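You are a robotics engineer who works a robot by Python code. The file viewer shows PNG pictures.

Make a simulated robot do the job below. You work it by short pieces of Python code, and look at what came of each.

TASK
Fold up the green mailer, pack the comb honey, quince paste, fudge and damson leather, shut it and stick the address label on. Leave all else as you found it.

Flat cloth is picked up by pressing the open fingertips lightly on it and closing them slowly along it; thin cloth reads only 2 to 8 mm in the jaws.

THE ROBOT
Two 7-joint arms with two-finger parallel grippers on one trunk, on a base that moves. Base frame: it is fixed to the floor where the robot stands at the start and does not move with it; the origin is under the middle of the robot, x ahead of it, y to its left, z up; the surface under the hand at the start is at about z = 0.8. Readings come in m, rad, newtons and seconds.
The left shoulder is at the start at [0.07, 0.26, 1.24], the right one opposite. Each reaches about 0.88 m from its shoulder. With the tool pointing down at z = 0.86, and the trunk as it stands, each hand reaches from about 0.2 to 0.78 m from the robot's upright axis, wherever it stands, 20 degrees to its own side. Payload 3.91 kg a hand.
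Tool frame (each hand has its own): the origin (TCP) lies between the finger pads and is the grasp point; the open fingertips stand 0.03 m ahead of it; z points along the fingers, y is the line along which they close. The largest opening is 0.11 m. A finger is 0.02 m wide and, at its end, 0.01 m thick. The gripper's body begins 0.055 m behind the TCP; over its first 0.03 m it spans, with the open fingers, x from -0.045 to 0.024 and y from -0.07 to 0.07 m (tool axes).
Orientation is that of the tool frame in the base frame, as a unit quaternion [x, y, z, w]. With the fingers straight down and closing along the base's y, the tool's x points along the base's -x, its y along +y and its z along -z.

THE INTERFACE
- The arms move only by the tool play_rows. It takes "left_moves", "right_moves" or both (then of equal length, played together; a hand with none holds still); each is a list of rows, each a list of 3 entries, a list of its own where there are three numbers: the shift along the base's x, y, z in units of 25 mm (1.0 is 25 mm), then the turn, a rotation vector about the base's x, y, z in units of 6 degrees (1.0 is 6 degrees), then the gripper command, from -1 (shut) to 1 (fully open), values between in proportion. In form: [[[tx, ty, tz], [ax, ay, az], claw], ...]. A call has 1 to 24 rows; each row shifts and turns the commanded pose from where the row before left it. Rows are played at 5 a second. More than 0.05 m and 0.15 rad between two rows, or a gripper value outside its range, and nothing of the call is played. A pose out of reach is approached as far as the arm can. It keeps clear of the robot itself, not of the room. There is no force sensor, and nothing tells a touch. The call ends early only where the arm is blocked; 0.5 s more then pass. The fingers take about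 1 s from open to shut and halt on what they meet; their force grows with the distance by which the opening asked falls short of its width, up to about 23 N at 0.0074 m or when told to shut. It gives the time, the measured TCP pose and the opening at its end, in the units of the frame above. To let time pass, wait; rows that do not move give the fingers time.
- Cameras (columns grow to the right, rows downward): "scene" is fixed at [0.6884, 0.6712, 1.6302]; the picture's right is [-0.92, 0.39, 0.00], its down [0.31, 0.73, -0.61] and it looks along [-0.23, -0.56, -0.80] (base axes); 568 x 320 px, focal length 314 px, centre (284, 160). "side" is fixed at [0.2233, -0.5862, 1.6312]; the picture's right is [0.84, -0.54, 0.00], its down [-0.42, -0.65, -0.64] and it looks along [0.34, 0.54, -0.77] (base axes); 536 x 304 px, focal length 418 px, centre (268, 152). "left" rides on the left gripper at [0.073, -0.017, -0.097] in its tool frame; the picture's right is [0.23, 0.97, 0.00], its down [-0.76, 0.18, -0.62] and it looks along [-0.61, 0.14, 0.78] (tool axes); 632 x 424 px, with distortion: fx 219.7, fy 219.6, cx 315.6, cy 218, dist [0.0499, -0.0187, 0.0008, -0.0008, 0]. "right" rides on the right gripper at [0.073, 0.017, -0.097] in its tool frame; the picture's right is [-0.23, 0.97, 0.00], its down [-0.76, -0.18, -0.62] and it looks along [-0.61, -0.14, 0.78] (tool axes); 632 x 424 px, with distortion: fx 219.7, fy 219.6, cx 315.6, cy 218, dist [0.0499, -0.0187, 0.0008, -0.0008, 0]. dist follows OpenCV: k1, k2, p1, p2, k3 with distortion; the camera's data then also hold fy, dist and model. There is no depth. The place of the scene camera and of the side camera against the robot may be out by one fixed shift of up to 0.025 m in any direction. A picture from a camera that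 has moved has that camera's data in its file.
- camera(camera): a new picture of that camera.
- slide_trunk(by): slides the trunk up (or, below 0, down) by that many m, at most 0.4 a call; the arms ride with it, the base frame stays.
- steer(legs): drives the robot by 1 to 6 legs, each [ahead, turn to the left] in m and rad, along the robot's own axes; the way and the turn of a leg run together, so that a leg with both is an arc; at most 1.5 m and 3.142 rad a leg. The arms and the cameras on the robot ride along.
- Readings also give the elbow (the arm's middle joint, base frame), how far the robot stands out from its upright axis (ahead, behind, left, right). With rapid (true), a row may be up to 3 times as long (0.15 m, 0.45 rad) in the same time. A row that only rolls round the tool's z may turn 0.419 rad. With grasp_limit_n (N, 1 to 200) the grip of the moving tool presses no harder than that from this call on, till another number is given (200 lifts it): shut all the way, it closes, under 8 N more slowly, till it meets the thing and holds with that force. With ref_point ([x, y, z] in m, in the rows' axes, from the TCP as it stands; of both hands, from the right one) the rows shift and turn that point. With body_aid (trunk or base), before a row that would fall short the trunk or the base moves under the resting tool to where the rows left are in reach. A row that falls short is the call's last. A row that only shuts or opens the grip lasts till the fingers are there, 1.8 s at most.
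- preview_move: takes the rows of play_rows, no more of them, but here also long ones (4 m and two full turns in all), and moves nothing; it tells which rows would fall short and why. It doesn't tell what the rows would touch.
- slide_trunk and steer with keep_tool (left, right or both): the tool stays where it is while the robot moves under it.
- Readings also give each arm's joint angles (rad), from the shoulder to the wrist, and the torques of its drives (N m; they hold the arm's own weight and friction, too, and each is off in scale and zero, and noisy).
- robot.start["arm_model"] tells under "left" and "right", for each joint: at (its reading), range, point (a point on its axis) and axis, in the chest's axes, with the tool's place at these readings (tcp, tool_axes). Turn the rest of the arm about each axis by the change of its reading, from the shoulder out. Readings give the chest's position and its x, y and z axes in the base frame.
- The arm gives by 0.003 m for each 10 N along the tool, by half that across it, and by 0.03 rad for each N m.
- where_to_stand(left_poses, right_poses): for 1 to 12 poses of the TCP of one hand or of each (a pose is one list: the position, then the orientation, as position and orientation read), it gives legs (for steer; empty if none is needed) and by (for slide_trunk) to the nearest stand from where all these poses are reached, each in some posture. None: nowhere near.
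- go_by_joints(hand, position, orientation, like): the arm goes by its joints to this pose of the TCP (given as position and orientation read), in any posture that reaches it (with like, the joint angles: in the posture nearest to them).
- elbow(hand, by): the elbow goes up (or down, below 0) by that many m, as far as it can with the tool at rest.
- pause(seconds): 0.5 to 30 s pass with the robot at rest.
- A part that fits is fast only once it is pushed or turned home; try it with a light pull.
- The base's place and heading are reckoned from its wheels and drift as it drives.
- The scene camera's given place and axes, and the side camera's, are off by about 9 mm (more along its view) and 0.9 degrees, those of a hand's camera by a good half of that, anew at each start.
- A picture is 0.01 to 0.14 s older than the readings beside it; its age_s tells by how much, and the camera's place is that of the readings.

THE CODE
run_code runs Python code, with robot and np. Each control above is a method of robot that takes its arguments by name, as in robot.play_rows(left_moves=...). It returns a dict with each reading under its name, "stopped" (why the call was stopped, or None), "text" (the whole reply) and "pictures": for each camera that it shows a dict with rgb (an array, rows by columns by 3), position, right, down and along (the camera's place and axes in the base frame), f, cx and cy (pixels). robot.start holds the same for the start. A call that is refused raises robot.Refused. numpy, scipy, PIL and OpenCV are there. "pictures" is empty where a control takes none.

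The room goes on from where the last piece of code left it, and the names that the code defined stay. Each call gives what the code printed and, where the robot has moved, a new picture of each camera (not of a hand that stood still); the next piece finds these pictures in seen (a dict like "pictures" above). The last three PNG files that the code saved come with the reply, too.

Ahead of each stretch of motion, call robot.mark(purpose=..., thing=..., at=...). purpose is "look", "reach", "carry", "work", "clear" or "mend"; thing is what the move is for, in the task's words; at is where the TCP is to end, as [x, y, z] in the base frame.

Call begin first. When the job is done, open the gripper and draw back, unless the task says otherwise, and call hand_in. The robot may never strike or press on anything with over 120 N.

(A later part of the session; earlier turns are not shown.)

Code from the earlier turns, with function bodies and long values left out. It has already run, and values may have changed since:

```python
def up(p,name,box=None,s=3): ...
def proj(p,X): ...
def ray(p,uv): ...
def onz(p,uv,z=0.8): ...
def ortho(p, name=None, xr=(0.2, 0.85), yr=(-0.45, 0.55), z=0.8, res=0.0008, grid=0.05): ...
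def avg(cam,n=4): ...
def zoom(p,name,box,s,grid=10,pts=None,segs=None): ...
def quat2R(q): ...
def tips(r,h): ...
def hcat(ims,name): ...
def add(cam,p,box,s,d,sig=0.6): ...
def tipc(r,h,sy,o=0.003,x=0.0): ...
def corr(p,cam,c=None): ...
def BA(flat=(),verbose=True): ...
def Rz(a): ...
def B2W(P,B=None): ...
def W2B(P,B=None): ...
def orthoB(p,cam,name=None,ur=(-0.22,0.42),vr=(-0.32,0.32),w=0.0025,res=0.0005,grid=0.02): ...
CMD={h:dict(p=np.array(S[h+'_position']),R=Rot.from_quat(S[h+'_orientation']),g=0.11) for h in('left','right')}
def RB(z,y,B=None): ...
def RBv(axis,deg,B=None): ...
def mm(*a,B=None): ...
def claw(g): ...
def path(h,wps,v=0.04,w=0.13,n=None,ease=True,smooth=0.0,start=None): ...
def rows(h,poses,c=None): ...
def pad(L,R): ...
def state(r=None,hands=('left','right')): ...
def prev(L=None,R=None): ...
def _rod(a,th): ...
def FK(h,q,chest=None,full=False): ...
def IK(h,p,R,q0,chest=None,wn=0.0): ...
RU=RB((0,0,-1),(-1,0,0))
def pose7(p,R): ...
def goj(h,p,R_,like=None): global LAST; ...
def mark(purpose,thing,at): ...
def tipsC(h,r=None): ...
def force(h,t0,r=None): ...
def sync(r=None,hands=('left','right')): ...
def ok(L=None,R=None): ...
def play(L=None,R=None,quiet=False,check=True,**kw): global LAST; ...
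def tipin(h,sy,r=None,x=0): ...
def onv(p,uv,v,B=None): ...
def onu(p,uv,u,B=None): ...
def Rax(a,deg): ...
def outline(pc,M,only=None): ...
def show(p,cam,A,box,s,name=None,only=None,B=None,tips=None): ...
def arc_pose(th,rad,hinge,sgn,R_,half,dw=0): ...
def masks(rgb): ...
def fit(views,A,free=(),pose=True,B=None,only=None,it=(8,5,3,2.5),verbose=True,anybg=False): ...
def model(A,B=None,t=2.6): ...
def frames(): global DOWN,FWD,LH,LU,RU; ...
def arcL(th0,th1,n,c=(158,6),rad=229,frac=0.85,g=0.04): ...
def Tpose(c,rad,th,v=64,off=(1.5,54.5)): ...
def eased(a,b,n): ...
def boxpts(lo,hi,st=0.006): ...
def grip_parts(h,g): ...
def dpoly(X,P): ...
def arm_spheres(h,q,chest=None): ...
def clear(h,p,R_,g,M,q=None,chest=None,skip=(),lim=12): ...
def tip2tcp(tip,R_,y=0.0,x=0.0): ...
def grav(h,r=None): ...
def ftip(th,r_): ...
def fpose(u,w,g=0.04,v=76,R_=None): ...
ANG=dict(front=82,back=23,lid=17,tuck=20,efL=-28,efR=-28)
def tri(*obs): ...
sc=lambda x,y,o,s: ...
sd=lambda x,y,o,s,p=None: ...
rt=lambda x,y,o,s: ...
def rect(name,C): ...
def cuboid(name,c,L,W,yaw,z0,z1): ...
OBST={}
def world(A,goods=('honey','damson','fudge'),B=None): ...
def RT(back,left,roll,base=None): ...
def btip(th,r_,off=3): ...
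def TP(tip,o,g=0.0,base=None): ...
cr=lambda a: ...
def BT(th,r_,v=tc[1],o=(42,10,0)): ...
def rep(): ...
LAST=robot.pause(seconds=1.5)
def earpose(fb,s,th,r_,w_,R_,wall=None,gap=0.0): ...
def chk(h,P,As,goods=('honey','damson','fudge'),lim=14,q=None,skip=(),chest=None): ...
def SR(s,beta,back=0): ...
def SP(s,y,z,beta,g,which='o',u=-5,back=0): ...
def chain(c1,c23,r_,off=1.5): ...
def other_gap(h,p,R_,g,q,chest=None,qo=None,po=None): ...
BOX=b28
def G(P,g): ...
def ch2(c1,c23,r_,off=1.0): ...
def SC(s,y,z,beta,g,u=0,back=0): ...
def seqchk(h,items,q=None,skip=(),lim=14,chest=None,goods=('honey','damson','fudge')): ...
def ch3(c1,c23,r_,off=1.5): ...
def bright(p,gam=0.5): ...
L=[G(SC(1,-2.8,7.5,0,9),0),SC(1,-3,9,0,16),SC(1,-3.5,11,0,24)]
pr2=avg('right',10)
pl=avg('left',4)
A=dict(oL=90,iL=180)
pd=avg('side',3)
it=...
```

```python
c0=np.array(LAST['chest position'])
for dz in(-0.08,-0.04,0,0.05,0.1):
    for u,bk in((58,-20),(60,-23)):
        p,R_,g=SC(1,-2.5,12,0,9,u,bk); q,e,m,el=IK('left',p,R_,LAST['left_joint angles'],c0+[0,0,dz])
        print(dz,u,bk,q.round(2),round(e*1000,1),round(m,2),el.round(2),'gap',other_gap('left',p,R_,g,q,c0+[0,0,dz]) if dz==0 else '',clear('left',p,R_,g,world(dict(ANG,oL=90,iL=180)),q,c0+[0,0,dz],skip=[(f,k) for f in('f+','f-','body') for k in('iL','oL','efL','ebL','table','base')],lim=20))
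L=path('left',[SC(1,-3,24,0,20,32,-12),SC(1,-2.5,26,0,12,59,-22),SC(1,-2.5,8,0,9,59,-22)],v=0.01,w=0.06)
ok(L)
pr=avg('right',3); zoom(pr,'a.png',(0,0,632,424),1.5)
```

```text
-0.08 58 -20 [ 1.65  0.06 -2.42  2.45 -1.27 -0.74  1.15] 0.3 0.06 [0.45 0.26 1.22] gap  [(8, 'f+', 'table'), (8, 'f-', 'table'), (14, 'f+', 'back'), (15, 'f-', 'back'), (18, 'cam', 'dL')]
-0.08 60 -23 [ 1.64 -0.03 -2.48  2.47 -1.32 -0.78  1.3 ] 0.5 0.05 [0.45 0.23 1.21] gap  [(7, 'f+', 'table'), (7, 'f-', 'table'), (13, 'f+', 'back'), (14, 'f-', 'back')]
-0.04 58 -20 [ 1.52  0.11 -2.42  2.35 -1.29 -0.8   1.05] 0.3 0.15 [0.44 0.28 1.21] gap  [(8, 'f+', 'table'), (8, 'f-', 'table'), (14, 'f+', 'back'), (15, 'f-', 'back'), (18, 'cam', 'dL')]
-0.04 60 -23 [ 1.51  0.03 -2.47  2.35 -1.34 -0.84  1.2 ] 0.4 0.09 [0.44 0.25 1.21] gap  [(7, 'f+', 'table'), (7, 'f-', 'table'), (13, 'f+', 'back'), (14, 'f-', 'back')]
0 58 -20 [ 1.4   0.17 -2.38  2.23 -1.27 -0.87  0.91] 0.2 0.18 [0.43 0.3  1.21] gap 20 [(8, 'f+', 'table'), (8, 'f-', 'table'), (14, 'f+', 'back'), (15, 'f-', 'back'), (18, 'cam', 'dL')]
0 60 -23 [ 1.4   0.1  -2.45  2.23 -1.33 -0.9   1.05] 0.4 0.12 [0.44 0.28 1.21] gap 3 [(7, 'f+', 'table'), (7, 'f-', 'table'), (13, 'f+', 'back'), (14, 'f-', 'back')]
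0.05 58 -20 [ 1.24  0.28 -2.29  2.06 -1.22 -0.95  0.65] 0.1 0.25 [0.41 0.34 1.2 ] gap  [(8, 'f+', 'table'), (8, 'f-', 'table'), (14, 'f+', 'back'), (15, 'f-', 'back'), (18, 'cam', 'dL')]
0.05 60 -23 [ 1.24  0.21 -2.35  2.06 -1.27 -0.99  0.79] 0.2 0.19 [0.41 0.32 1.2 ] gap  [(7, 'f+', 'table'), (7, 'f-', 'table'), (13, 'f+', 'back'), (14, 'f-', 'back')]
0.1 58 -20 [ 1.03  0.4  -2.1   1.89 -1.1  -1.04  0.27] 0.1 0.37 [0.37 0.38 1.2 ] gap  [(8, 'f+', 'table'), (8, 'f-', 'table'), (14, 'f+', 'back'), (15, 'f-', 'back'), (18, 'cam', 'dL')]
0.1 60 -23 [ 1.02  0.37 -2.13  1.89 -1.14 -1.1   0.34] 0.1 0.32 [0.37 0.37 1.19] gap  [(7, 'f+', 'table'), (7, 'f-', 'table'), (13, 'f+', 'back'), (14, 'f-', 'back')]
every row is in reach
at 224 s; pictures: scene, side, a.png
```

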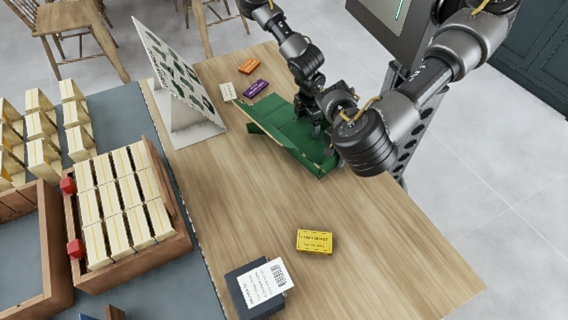

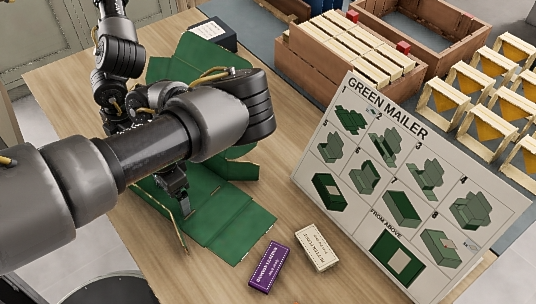

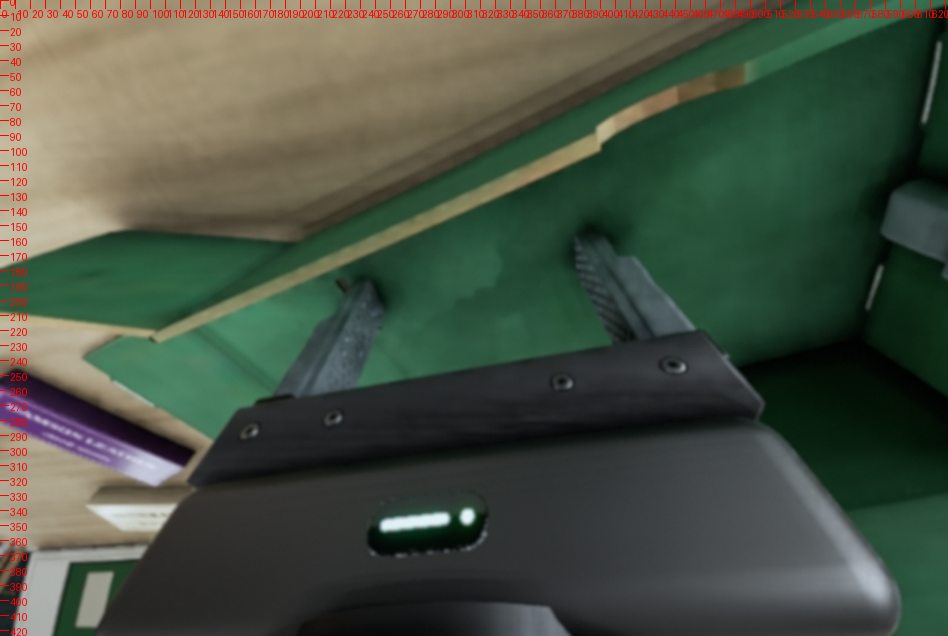

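```python
L=path('left',[SC(1,-3,22,0,21,30,-11),SC(1,-2.8,27,0,15,57,-22)],v=0.012,w=0.06,smooth=0.5)
L+=[SC(1,-2.6,26,0,7.5,57,-22)]*3
mark('work','green mailer: left inner wall',SC(1,-2.6,8,0,7.5,57,-22)[0])
r=play(L=L); tq3=np.array(LAST['left_joint torques'])
pa=avg('right',4)
for z in(19,13,9,6):
    r=play(L=path('left',[SC(1,-2.6,z,0,7.5,57,-22)],n=2),quiet=True,check=False)
    t=tipin('left',1); print(z,LAST['left_gripper_width'],t.round(1),force('left',tq3)[0])
    if t[2]-z>7: break
pr2=avg('right',8)
zoom(bright(pa),'a.png',(552,20,632,240),4.5); zoom(bright(pr2),'b.png',(552,20,632,240),4.5)
ps=avg('scene',2); zoom(ps,'c.png',(290,110,400,210),8)
```

```text
every row is in reach
t 226.7
left B [ 43.4 122.6  55.1] errB [-2.3 -1.3  1.3] rot [ 0.17 -0.01 -0.17] w 9.0 q [ 1.44  0.07 -2.44  2.29 -1.35 -0.87  1.11] elb [0.44 0.27 1.22]
right B [-35.4 -59.3  32.6] errB [ 0.5 -1.   8.3] rot [ 0.    0.   -0.51] w 95.9 q [ 1.38 -0.15 -2.12  1.8  -1.1  -0.3  -2.92] elb [ 0.43 -0.18  1.21]
19 0.0091 [ 57.2 117.6  22.1] [2.9 0.6 7.3]
13 0.0091 [ 56.4 116.4  16.5] [ 5.3  0.9 10.8]
9 0.0091 [ 56.4 118.4  14.9] [ 3.4  2.5 16.4]
6 0.009 [ 54.4 118.   12.4] [ 2.6  3.5 21.5]
at 230 s; pictures: scene, left, side, a.png, b.png, c.png
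```

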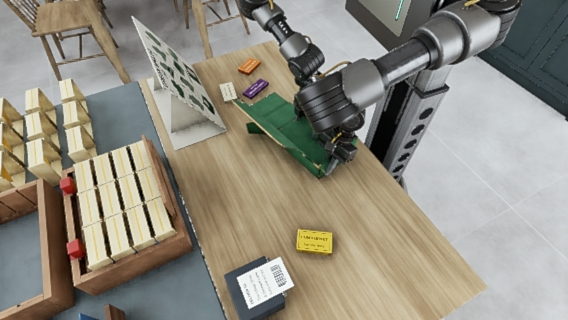

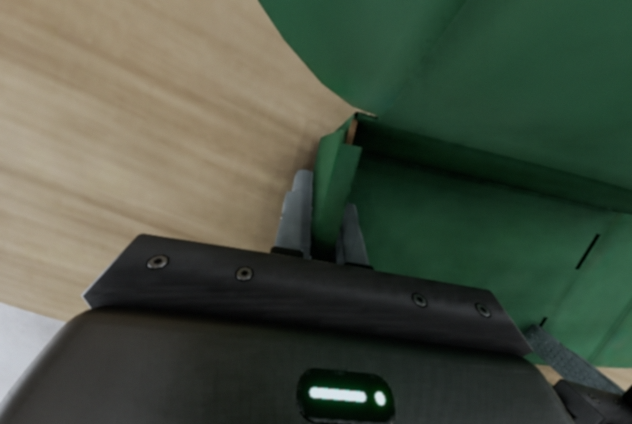

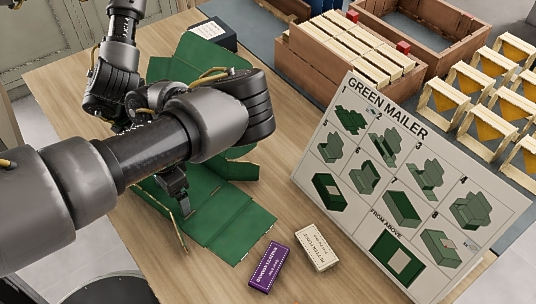

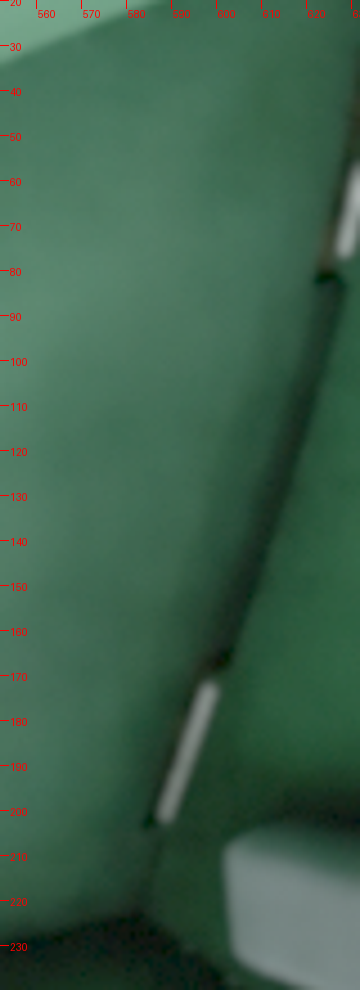

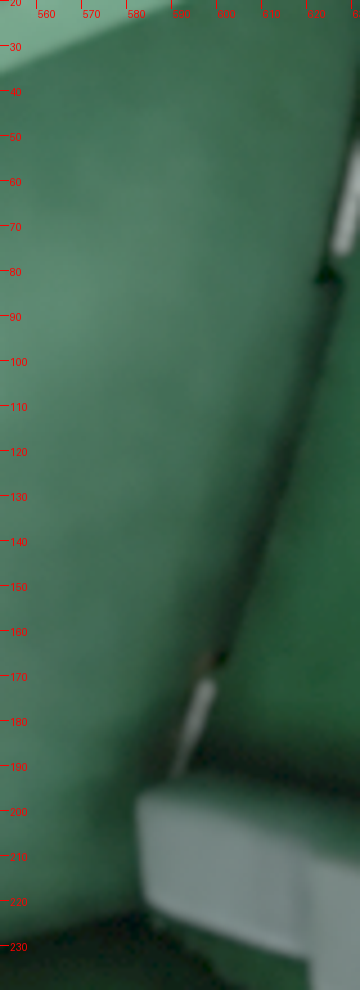

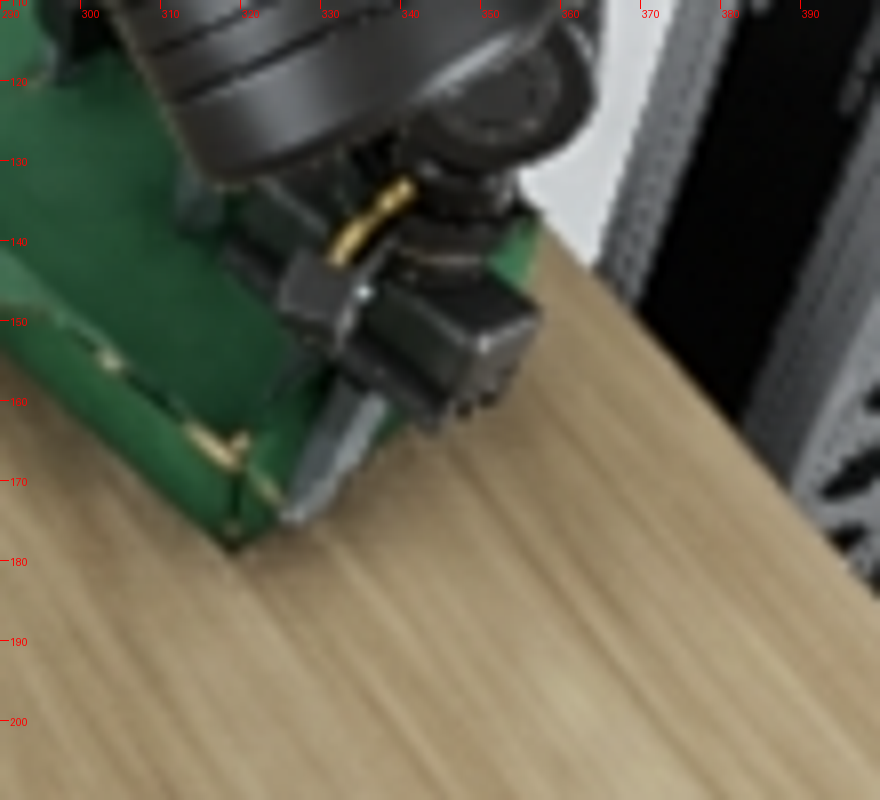

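```python
def tabx(p):
    im=p['rgb'].astype(float).min(2); out=[]
    for y0,y1,x0,x1 in((68,75,618,632),(173,179,588,608)):
        pr_=im[y0:y1,x0:x1].mean(0); pr_=pr_-np.percentile(pr_,20); w=np.clip(pr_-pr_.max()*0.4,0,None)
        out.append((round(float(x0+0.5+(w*np.arange(len(w))).sum()/w.sum()),2),round(float(pr_.max()))))
    return out
print(tabx(pa),tabx(pr2))
for z in(3,0.5,-2):
    r=play(L=[SC(1,-2.6,z,0,7.5,57,-22)]*2,quiet=True,check=False)
    t=tipin('left',1); e=(np.array(LAST['left_position'])-CMD['left']['p'])*1000
    pr2=avg('right',3); print(z,LAST['left_gripper_width'],t.round(1),e.round(1),force('left',tq3)[0],tabx(pr2))
    if np.linalg.norm(e)>8 or t[2]<7.5: break
pr2=avg('right',8)
zoom(bright(pr2),'b.png',(552,20,632,240),4.5)
pl=avg('left',4); zoom(bright(pl,0.7),'c.png',(280,80,420,280),5)
```

```text
[(629.67, 69), (597.63, 57)] [(628.91, 64), (596.89, 35)]
3 0.0097 [ 55.  117.6  11.7] [-0.7 -1.8  9. ] [ 0.9  4.4 22.8] [(627.91, 61), (596.01, 33)]
at 231 s; pictures: scene, side, b.png, c.png
```

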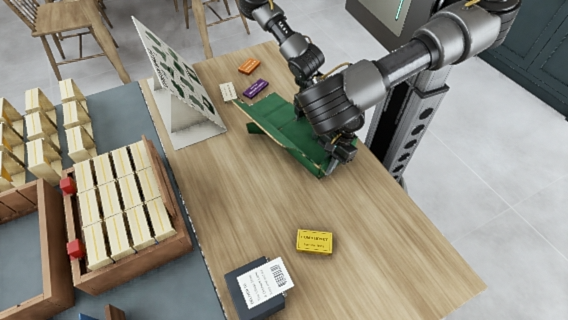

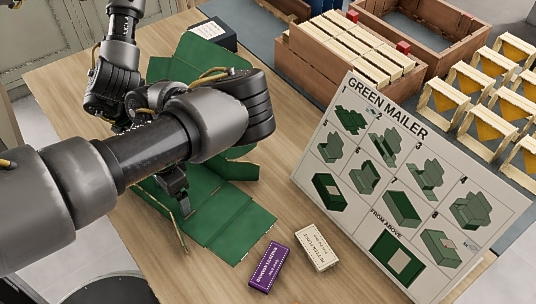

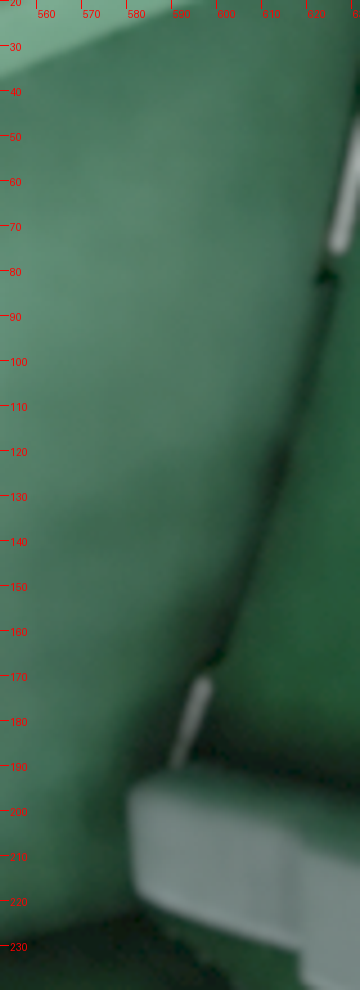

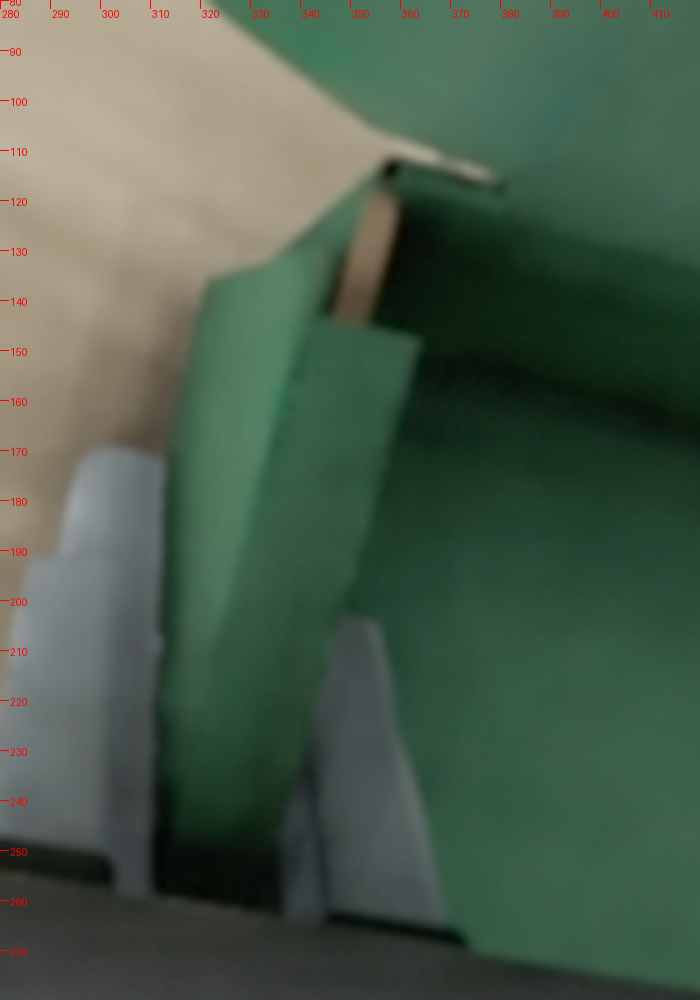

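```python
ps=avg('scene',4); pd=avg('side',4); pl=avg('left',4); pr=avg('right',4)
A=dict(ANG,oL=90,iL=180,efL=90,ebL=90,front=85)
a34,b34=fit([('scene',ps),('side',pd),('left',pl),('right',pr)],A,free=['front','back','lid','tuck','ebR','efR'],only=['iR','oR','front','back','dL','dR','tuck','lid','ebR','efR','oL'],it=(6,4,3))
show(pl,'left',a34,(280,60,420,260),5,'a.png',B=b34)
show(pr,'right',a34,(0,0,632,424),1.6,'b.png',B=b34)
show(ps,'scene',a34,(230,70,380,200),6,'c.png',B=b34)
```

```text
n [130, 139, 11, 41] rms 0.92 dx [-0.6  1.4 -0.1  5.7 -0.6 -2.7 10.   0.1 -3.2] sd [0.1 0.2 0.1 1.4 0.6 1.  1.6 0.8 0.7] {'front': np.float64(90.7), 'back': np.float64(85.4), 'lid': np.float64(-30.1), 'tuck': np.float64(-0.5), 'efL': 90, 'efR': np.float64(-31.2), 'dL': 0, 'dR': 0, 'ebL': 90, 'ebR': np.float64(-39.9), 'oL': 90, 'iL': 180} [0.3446 0.0752 0.8   ] 19.05
at 231 s; pictures: a.png, b.png, c.png
```

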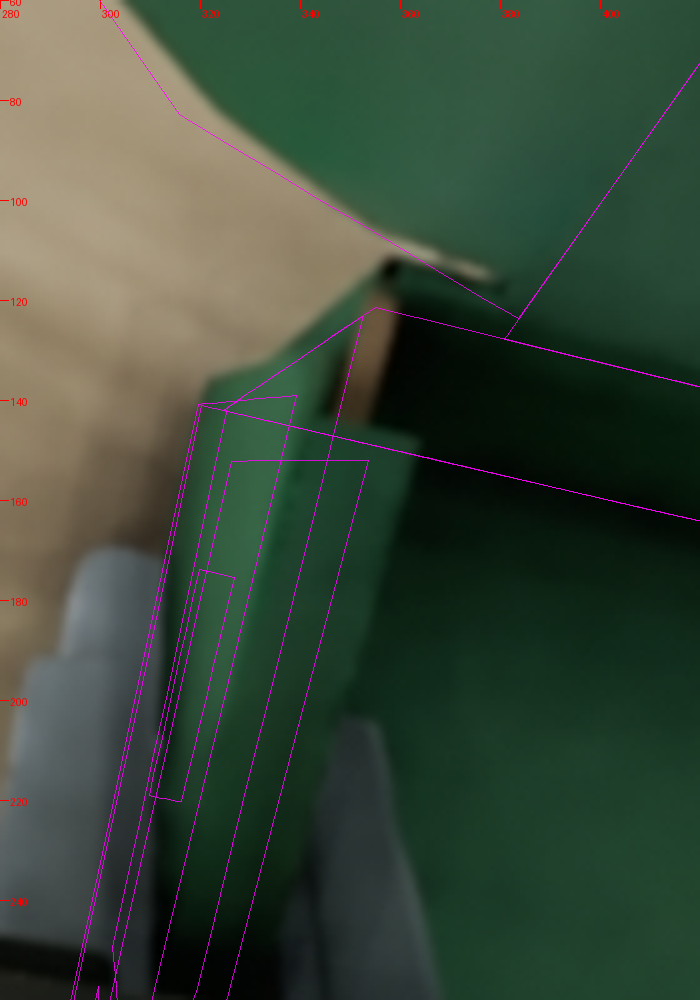

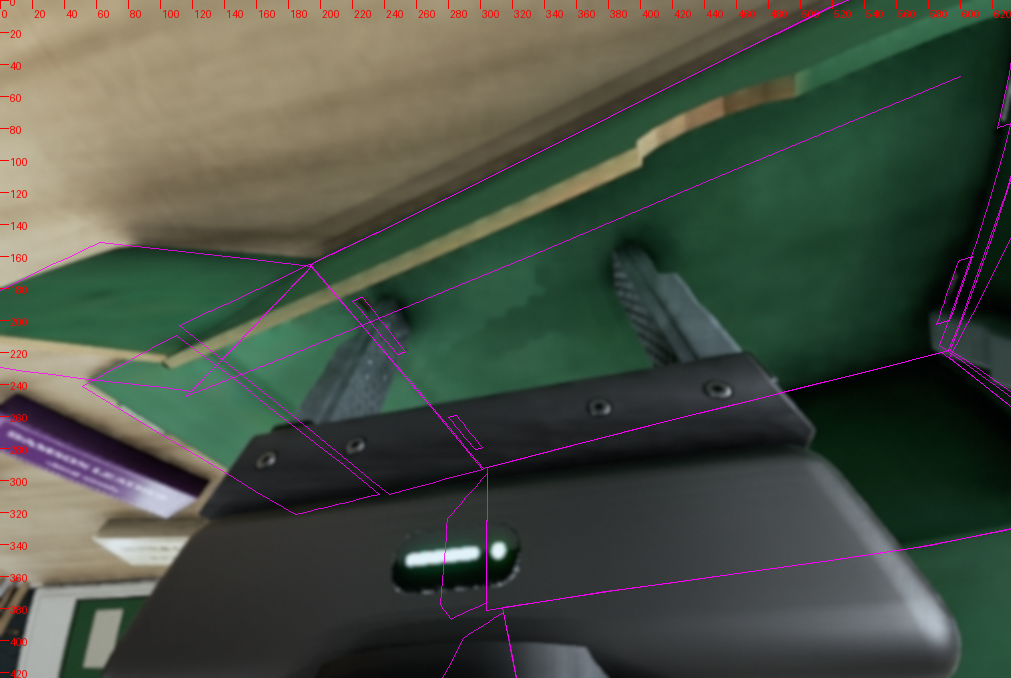

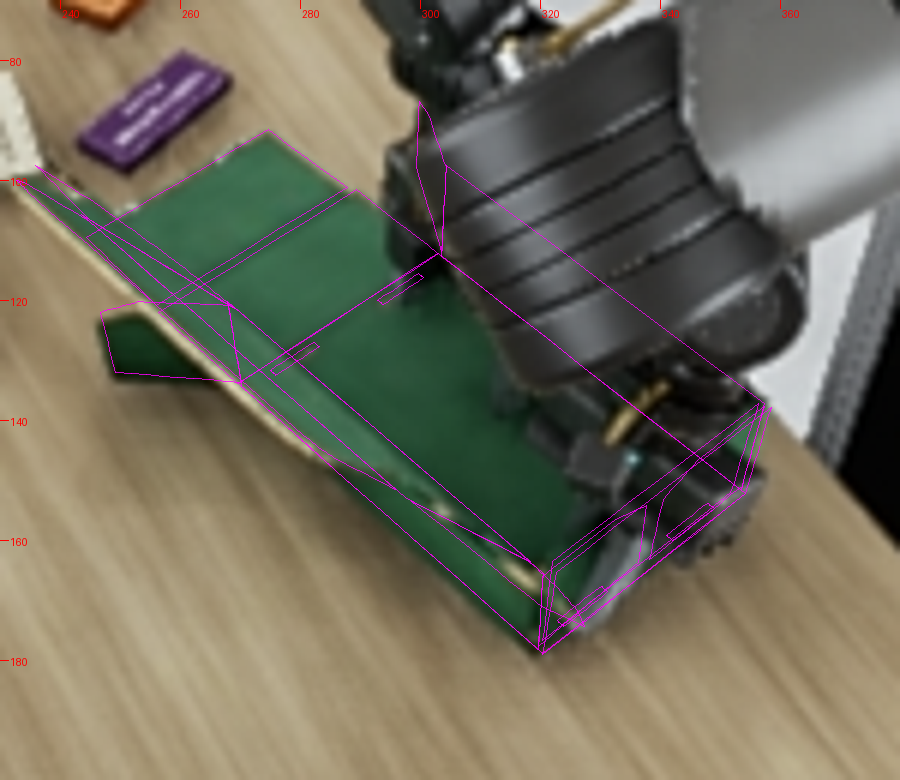

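```python
def wallang(pc,uv,fb,Lw=76.0,B=None):
    o=W2B(pc['position'],B)*1000; d=ray(pc,uv)@Rz((B or BOX)['a'])
    oo=np.array([o[0]-fb*81,o[2]-1.5]); dd=d[[0,2]]
    a=dd@dd; b=2*oo@dd; c=oo@oo-Lw**2; t=(-b-np.sqrt(b*b-4*a*c))/(2*a); X=oo+t*dd
    return round(np.degrees(np.arctan2(X[1],fb*X[0])),1),(o+t*d).round(1)
a35,b35=fit([('scene',ps),('side',pd),('right',pr)],A,only=['iR','oR'],it=(5,3,2.5))
pc=corr(pr,'right'); pcl=corr(pl,'left')
for B in(BOX,b35):
    print('front',[wallang(pc,uv,-1,B=B) for uv in[(390,104),(390,96),(250,165),(250,158)]])
    print('back',wallang(pcl,(358,113),1,77,B),'strip end',onv(pcl,(364,148),118,B).round(1),onv(pcl,(343,143.5),126.5,B).round(1))
    print('lid crease',wallang(pcl,(381,117),1,77,B))
zoom(bright(pr,0.7),'a.png',(230,60,430,190),5)
zoom(bright(pl,0.7),'b.png',(300,90,420,170),9)
```

```text
n [40, 57, 11] rms 0.86 dx [ 3.4  2.2 -1. ] sd [1.5 0.5 0.4] {'front': 85, 'back': np.float64(86.0), 'lid': np.float64(-27.3), 'tuck': np.float64(-10.4), 'efL': 90, 'efR': -28, 'dL': 0, 'dR': 0, 'ebL': 90, 'ebR': -40, 'oL': 90, 'iL': 180} [0.3481 0.0772 0.8   ] 18.23
front [(np.float64(84.7), array([-88. , -12.2,  77.2])), (np.float64(83.4), array([-89.7, -11.7,  77. ])), (np.float64(84.1), array([-88.8, -54.9,  77.1])), (np.float64(82.7), array([-90.6, -53.7,  76.9]))]
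back (np.float64(83.5), array([ 89.8, 123.6,  78. ])) strip end [ 79.8 118.   76.3] [ 79.5 126.5  80.4]
lid crease (np.float64(83.1), array([ 90.3, 115.7,  77.9]))
front [(np.float64(82.5), array([-91. , -15.8,  76.8])), (np.float64(81.1), array([-92.7, -15.4,  76.6])), (np.float64(82.4), array([-91.1, -58.7,  76.8])), (np.float64(81.0), array([-92.9, -57.6,  76.6]))]
back (np.float64(87.6), array([ 84.2, 123. ,  78.4])) strip end [ 74.3 118.   79.4] [ 73.8 126.5  85.1]
lid crease (np.float64(87.1), array([ 84.9, 115.1,  78.4]))
at 231 s; pictures: a.png, b.png
```

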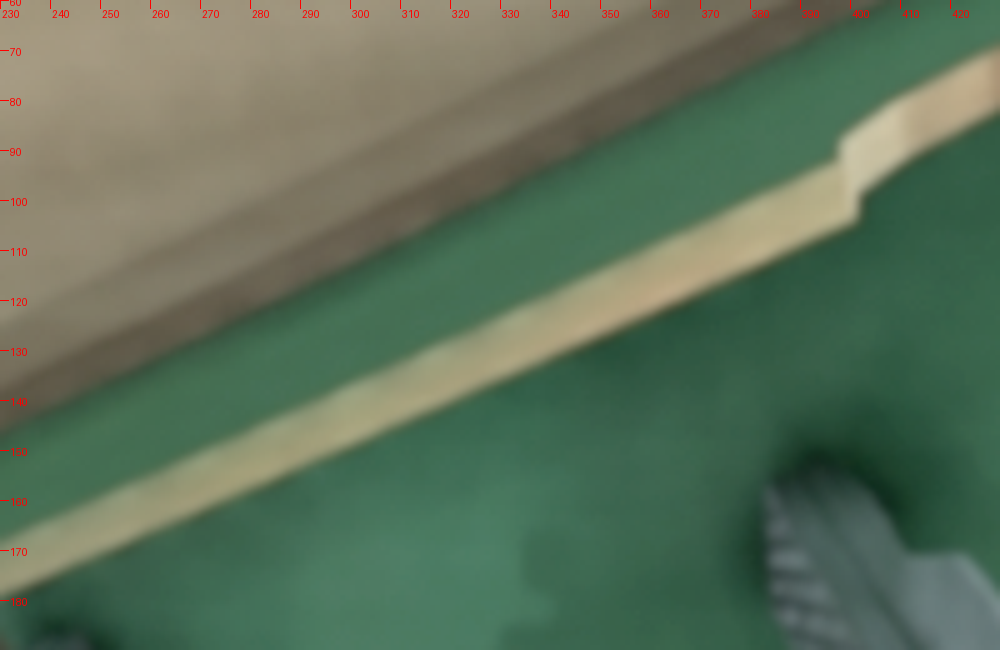

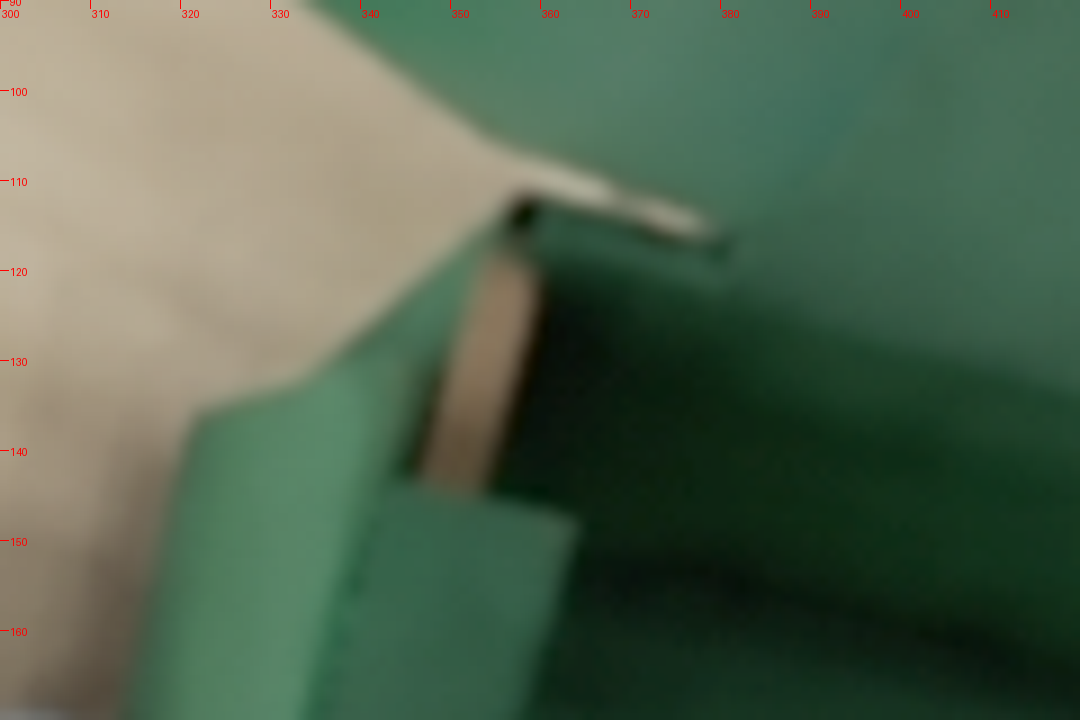

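```python
def fedge(p):
    im=p['rgb'].astype(float); r_=im[...,0]-0.6*im[...,1]; out=[]
    for x in(300,380):
        c=r_[95:165,x-2:x+3].mean(1); k=np.argmax(c[::1]*(np.arange(len(c))>(35 if x==300 else 0)))
        j=k+np.argmax(c[k:]<(c[k]+c[min(k+15,len(c)-1)])/2); h=(c[k]+c[min(k+15,len(c)-1)])/2
        out.append(round(float(95+j-1+(c[j-1]-h)/(c[j-1]-c[j])),2))
    return out
print(fedge(pa),fedge(pr))
def PR(z,y=-7.3,g=13): return SP(1,y,z,0,g,'i',57,-22)
def rep2(tag):
    t=tipin('left',1); e=(np.array(LAST['left_position'])-CMD['left']['p'])*1000
    p=avg('right',3); print(tag,LAST['time'],LAST['left_gripper_width'],t.round(1),e.round(1),force('left',tq3)[0],tabx(p),fedge(p)); return p
mark('work','green mailer: left inner wall',PR(2)[0])
play(L=[PR(7),PR(9),PR(9),PR(5),PR(2.5),PR(2.5)],quiet=True,check=False); p=rep2('a')
e=np.linalg.norm(np.array(LAST['left_position'])-CMD['left']['p'])*1000
z=2.5-max(0,10.2-e)
play(L=[PR(9),PR(9),PR(4),PR(z),PR(z),PR(z)],quiet=True,check=False); p=rep2('b')
zoom(bright(p),'b.png',(552,20,632,240),4.5)
```

```text
[146.18, 110.4] [148.55, 113.13]
a 232.3 0.0133 [ 53.8 115.9  11.4] [-1.2 -3.7  9.3] [ 3.   0.9 18.2] [(624.43, 64), (593.22, 15)] [149.74, 114.52]
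b 233.5 0.0133 [ 54.1 116.1  11.7] [-1.  -3.4  9.7] [ 5.4  2.6 15.3] [(624.34, 52), (593.12, 15)] [149.64, 114.32]
at 234 s; pictures: scene, left, side, b.png
```

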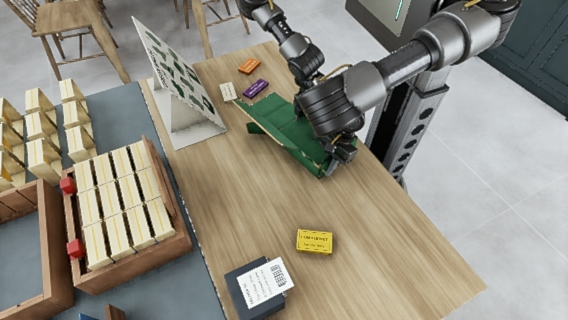

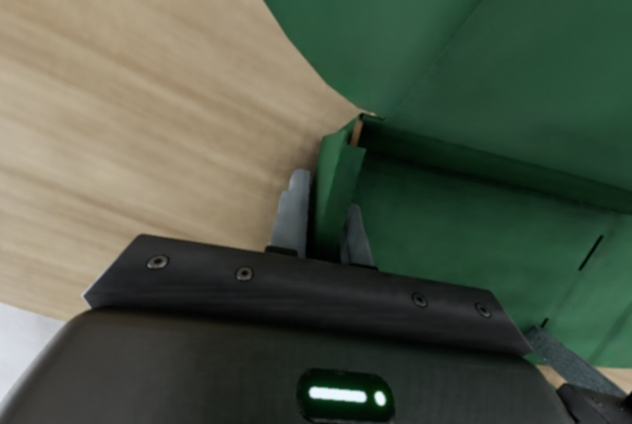

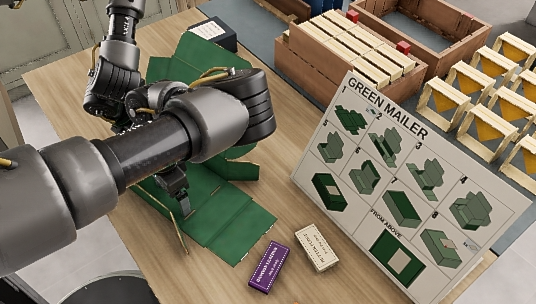

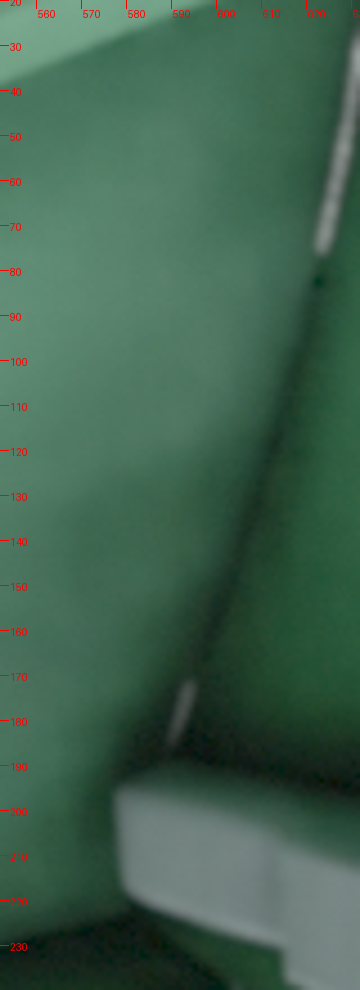

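```python
def prof(p):
    im=p['rgb'].astype(float).min(2); return im[69:75,616:632].mean(0).round().astype(int)
print(prof(pa)); print(prof(p))
c=CMD['left']
play(L=[(c['p'],c['R'],0.022)],quiet=True,check=False); p=rep2('open'); p=avg('right',8); print(prof(p)); state()
zoom(bright(p),'b.png',(552,20,632,240),4.5)
```

```text
[14 14 14 13 12 12 13 14 12 10 18 42 70 83 72 42]
[15 15 14 14 12 17 34 54 60 44 21  9  7  7  7  7]
open 234.1 0.0223 [ 54.  111.7  11.8] [-1.1 -3.4  9.7] [ 5.   2.9 17.1] [(624.37, 57), (593.19, 15)] [149.64, 114.38]
[14 14 13 12 12 18 36 58 65 48 24 10  8  7  8  8]
left B [ 43.6 122.8  39.9] errB [-2.1 -2.9  9.7] rot [-0.05  1.8   0.08] w 22.3 q [ 1.4   0.14 -2.41  2.23 -1.27 -0.87  0.95] elb [0.44 0.29 1.21]
right B [-35.4 -59.2  32.6] errB [ 0.4 -0.9  8.3] rot [ 0.    0.   -0.51] w 95.9 q [ 1.38 -0.15 -2.12  1.8  -1.1  -0.3  -2.92] elb [ 0.43 -0.18  1.21]
at 234 s; pictures: scene, left, side, b.png
```

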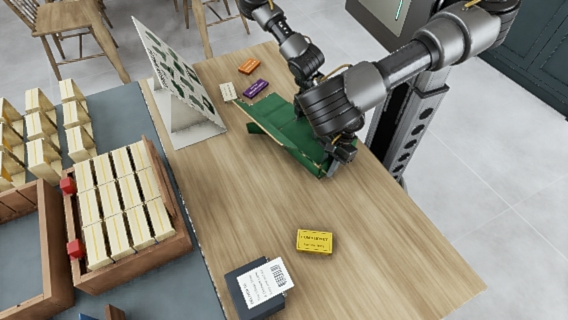

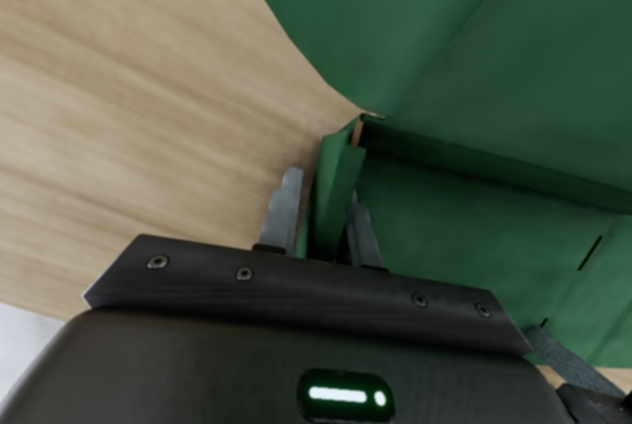

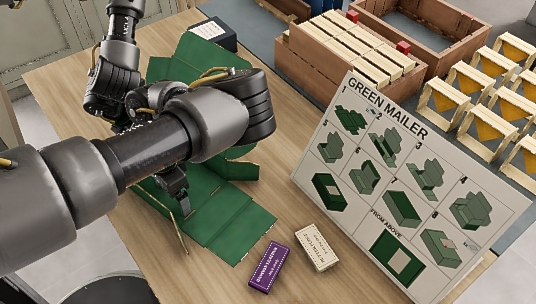

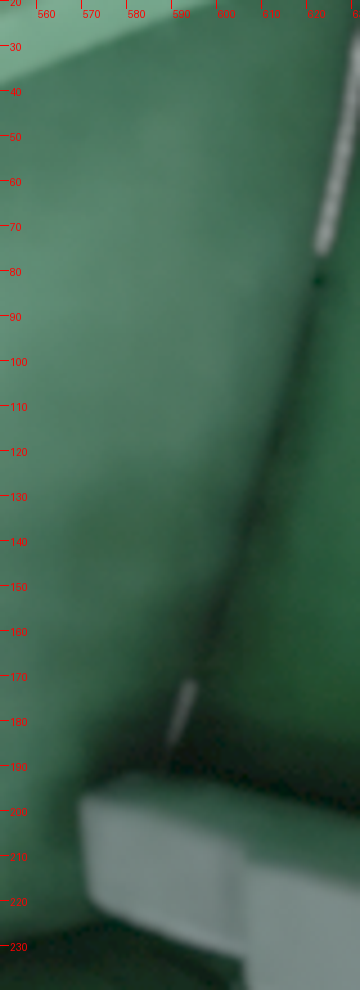

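```python
L=[SC(1,y,z,0,22,57,-22) for y,z in((-2,7),(-3,12),(-3.5,17),(-3.5,22))]
mark('clear','green mailer: left inner wall',L[-1][0])
play(L=L+[L[-1]]*2,quiet=True,check=False); p=rep2('released'); p=avg('right',8); print(prof(p)); state()
zoom(bright(p),'b.png',(552,20,632,240),4.5)
```

```text
released 235.4 0.0223 [ 57.3 111.9  22. ] [ 0.2  0.1 -0. ] [4.7 5.4 0.4] [(624.38, 50), (593.24, 25)] [149.39, 114.12]
[14 13 12 11 10 15 32 54 60 45 22  9  7  7  8  8]
left B [ 45.9 123.1  49.8] errB [ 0.2  0.1 -0. ] rot [ 0.11 -0.34 -0.18] w 22.3 q [ 1.42  0.09 -2.43  2.27 -1.35 -0.88  1.09] elb [0.44 0.28 1.21]
right B [-35.4 -59.2  32.6] errB [ 0.4 -0.9  8.3] rot [ 0.    0.   -0.51] w 95.9 q [ 1.38 -0.15 -2.12  1.81 -1.1  -0.3  -2.92] elb [ 0.43 -0.18  1.21]
at 235 s; pictures: scene, left, side, b.png
```

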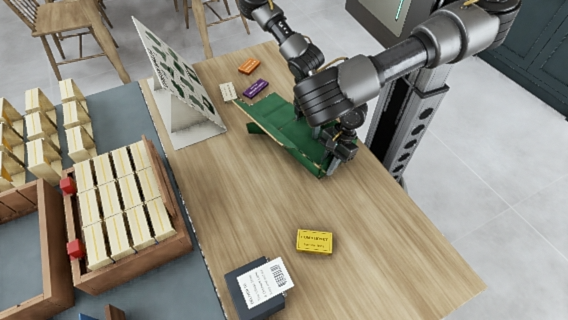

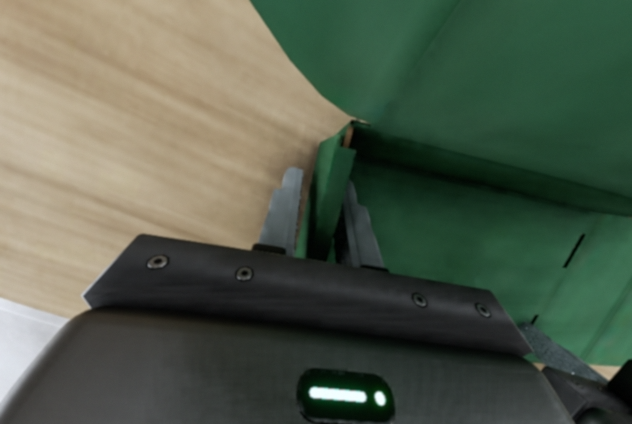

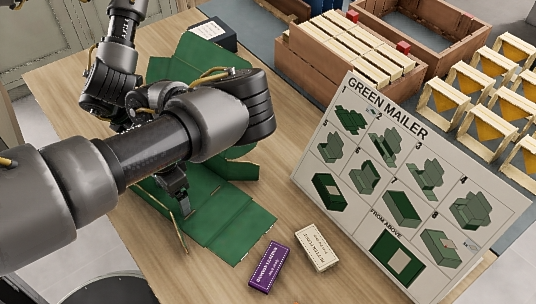

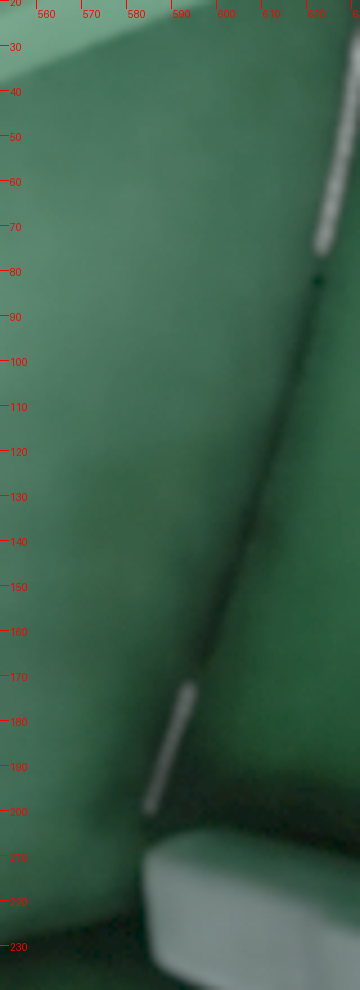

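```python
ANG.update(oL=90,iL=180,efL=90,ebL=90,front=85,back=85,lid=-29,tuck=-3,efR=-30,ebR=-40)
def TR(tip,o,g=0.0): return TP(tip,(o[0],-o[1],o[2]),g,RU)
def RR(o): return RT(o[0],-o[1],o[2],RU)
RH=CMD['right']['R']
Rr=path('right',[(mm(-38,-64,62),RH,0.07),TR((-62,-112,96),(3,8,-62),0.02),TR((-128,-178,100),(8,24,-15),0),TR((-146,-182,62),(9,30,0),0),TR((-143,-172,26),(9,31,0),0)],v=0.028,w=0.15,smooth=0.6)
n=len(Rr); print(n)
Lh=path('left',[SC(1,-3,20,0,22,22,-10),SC(1,-3,14,0,22,-8,0)],n=6)
Lh+=path('left',[SP(1,4,15,-3,110,'o',-10,0)],n=6,start=Lh[-1])
Lh+=path('left',[SP(1,4,-0.5,-3,110,'o',-10,0)],n=max(3,n-12),start=Lh[-1])
print(len(Lh),W2B(Lh[-1][0]+Lh[-1][1].apply([0,0.055,0.03]))*1000)
ql=LAST['left_joint angles']; qr=LAST['right_joint angles']
for i in range(max(len(Lh),n)):
    a=Lh[min(i,len(Lh)-1)]; b=Rr[min(i,n-1)]
    ql,e1,m1,_=IK('left',a[0],a[1],ql); qr,e2,m2,_=IK('right',b[0],b[1],qr)
    print(i,round(m1,2),round(m2,2),'gap',other_gap('left',*a,ql,None,qr,b),clear('left',*a,world(ANG),ql,lim=8),clear('right',*b,world(ANG),qr,lim=10))
THS=[-34,0,30,60,90,115,140,161]
ORI=[(8,30,0),(7,29,0),(8,27,0),(9,24,0),(10,22,0),(10,21,0),(10,20,0),(10,20,0)]
E3=[earpose(-1,-1,t,56,26,RR(o)) for t,o in zip(THS,ORI)]
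for t,b in zip(THS,E3):
    qr,e2,m2,_=IK('right',b[0],b[1],qr); print(t,qr.round(2),'gap',other_gap('left',*Lh[-1],ql,None,qr,b),clear('right',*b,world(dict(ANG,efR=t)),qr,lim=14,skip=[('f+','efR'),('f-','efR')]))
print({k:(W2B(v)*1000).round() for k,v in OBST.items()})
```

```text
17
17 [-10.          20.65075118  -6.25695519]
0 0.15 0.13 gap 12 [(8, 'f-', 'oL')] [(5, 'f+', 'base'), (5, 'f-', 'base'), (7, 'f+', 'table'), (7, 'f-', 'table')]
1 0.21 0.16 gap 25 [(8, 'f-', 'oL')] []
2 0.23 0.06 gap 50 [(8, 'f-', 'oL')] []
3 0.23 0.0 gap 77 [(8, 'f-', 'oL')] []
4 0.25 0.0 gap 91 [(8, 'f-', 'oL')] []
5 0.25 0.0 gap 105 [(8, 'f-', 'oL')] []
6 0.26 0.0 gap 120 [(7, 'f-', 'oL')] []
7 0.28 0.0 gap 131 [(6, 'f-', 'oL')] []
8 0.31 0.0 gap 119 [(4, 'f-', 'oL')] []
9 0.33 0.0 gap 109 [(3, 'f-', 'oL'), (7, 'f-', 'efL')] []
10 0.35 0.0 gap 107 [(2, 'f-', 'oL'), (5, 'f-', 'efL'), (7, 'f+', 'base'), (8, 'f-', 'iL')] []
11 0.35 0.0 gap 113 [(1, 'f-', 'oL'), (5, 'f-', 'efL'), (6, 'f+', 'base'), (7, 'f-', 'iL')] []
12 0.35 0.0 gap 111 [(1, 'f-', 'oL'), (4, 'f+', 'base'), (5, 'f-', 'efL'), (6, 'f+', 'table'), (7, 'f-', 'iL')] []
13 0.35 0.0 gap 113 [(0, 'f+', 'base'), (1, 'f-', 'oL'), (2, 'f+', 'table'), (4, 'f-', 'efL'), (6, 'f-', 'iL'), (8, 'f-', 'base')] []
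14 0.35 0.0 gap 116 [(-1, 'f+', 'table'), (0, 'f-', 'oL'), (1, 'f+', 'base'), (4, 'f-', 'efL'), (5, 'f-', 'table'), (5, 'f-', 'base'), (6, 'f-', 'iL')] []
15 0.35 0.0 gap 118 [(-5, 'f+', 'table'), (0, 'f-', 'oL'), (1, 'f+', 'base'), (1, 'f-', 'table'), (4, 'f-', 'efL'), (5, 'f-', 'base'), (6, 'f-', 'iL')] [(3, 'f-', 'efR')]
16 0.35 0.0 gap 120 [(-7, 'f+', 'table'), (-1, 'f-', 'table'), (0, 'f-', 'oL'), (1, 'f+', 'base'), (4, 'f-', 'efL'), (4, 'f-', 'base'), (6, 'f-', 'iL'), (6, 'body', 'iL'), (7, 'body', 'oL'), (7, 'body', 'efL')] [(0, 'f-', 'efR')]
-34 [ 1.37 -0.4  -2.57  2.51 -1.47 -1.18 -3.  ] gap 118 []
0 [ 1.43 -0.4  -2.57  2.51 -1.47 -1.16 -3.  ] gap 114 []
30 [ 1.47 -0.4  -2.57  2.51 -1.47 -1.17 -3.  ] gap 113 []
60 [ 1.49 -0.4  -2.57  2.51 -1.47 -1.19 -3.  ] gap 112 []
90 [ 1.5  -0.4  -2.57  2.51 -1.47 -1.24 -3.  ] gap 112 []
115 [ 1.49 -0.4  -2.57  2.51 -1.47 -1.28 -3.  ] gap 96 []
140 [ 1.46 -0.4  -2.57  2.51 -1.47 -1.31 -3.  ] gap 72 []
161 [ 1.43 -0.4  -2.57  2.51 -1.47 -1.33 -3.  ] gap 57 []
{'disp': array([[385., 222.,  73.],
       [488., 195.,  73.],
       [519., 311.,  73.],
       [416., 338.,  73.]]), 'disp0': array([[385., 222.,   0.],
       [488., 195.,   0.],
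       [488., 195.,  73.],
       [385., 222.,  73.]]), 'disp1': array([[488., 195.,   0.],
       [519., 311.,   0.],
       [519., 311.,  73.],
       [488., 195.,  73.]]), 'disp2': array([[519., 311.,   0.],
       [416., 338.,   0.],
       [416., 338.,  73.],
       [519., 311.,  73.]]), 'disp3': array([[416., 338.,   0.],
       [385., 222.,   0.],
       [385., 222.,  73.],
       [416., 338.,  73.]]), 'label': array([[356., 251.,  77.],
       [468., 222.,  77.],
       [487., 296.,  77.],
       [376., 325.,  77.]]), 'label0': array([[356., 251.,  75.],
       [468., 222.,  75.],
       [468., 222.,  77.],
       [356., 251.,  77.]]), 'label1': array([[468., 222.,  75.],
       [487., 296.,  75.],
       [487., 296.,  77.],
       [468., 222.,  77.]]), 'label2': array([[487., 296.,  75.],
       [376., 325.,  75.],
       [376., 325.,  77.],
       [487., 296.,  77.]]), 'label3': array([[376., 325.,  75.],
       [356., 251.,  75.],
       [356., 251.,  77.],
       [376., 325.,  77.]])}
at 235 s; pictures: none, as the robot has not moved
```

```python
ps=avg('scene',4); pd=avg('side',4)
zoom(ps,'a.png',(120,0,250,160),6); zoom(pd,'b.png',(270,50,536,304),3.7)
```

```text
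at 235 s; pictures: a.png, b.png
```

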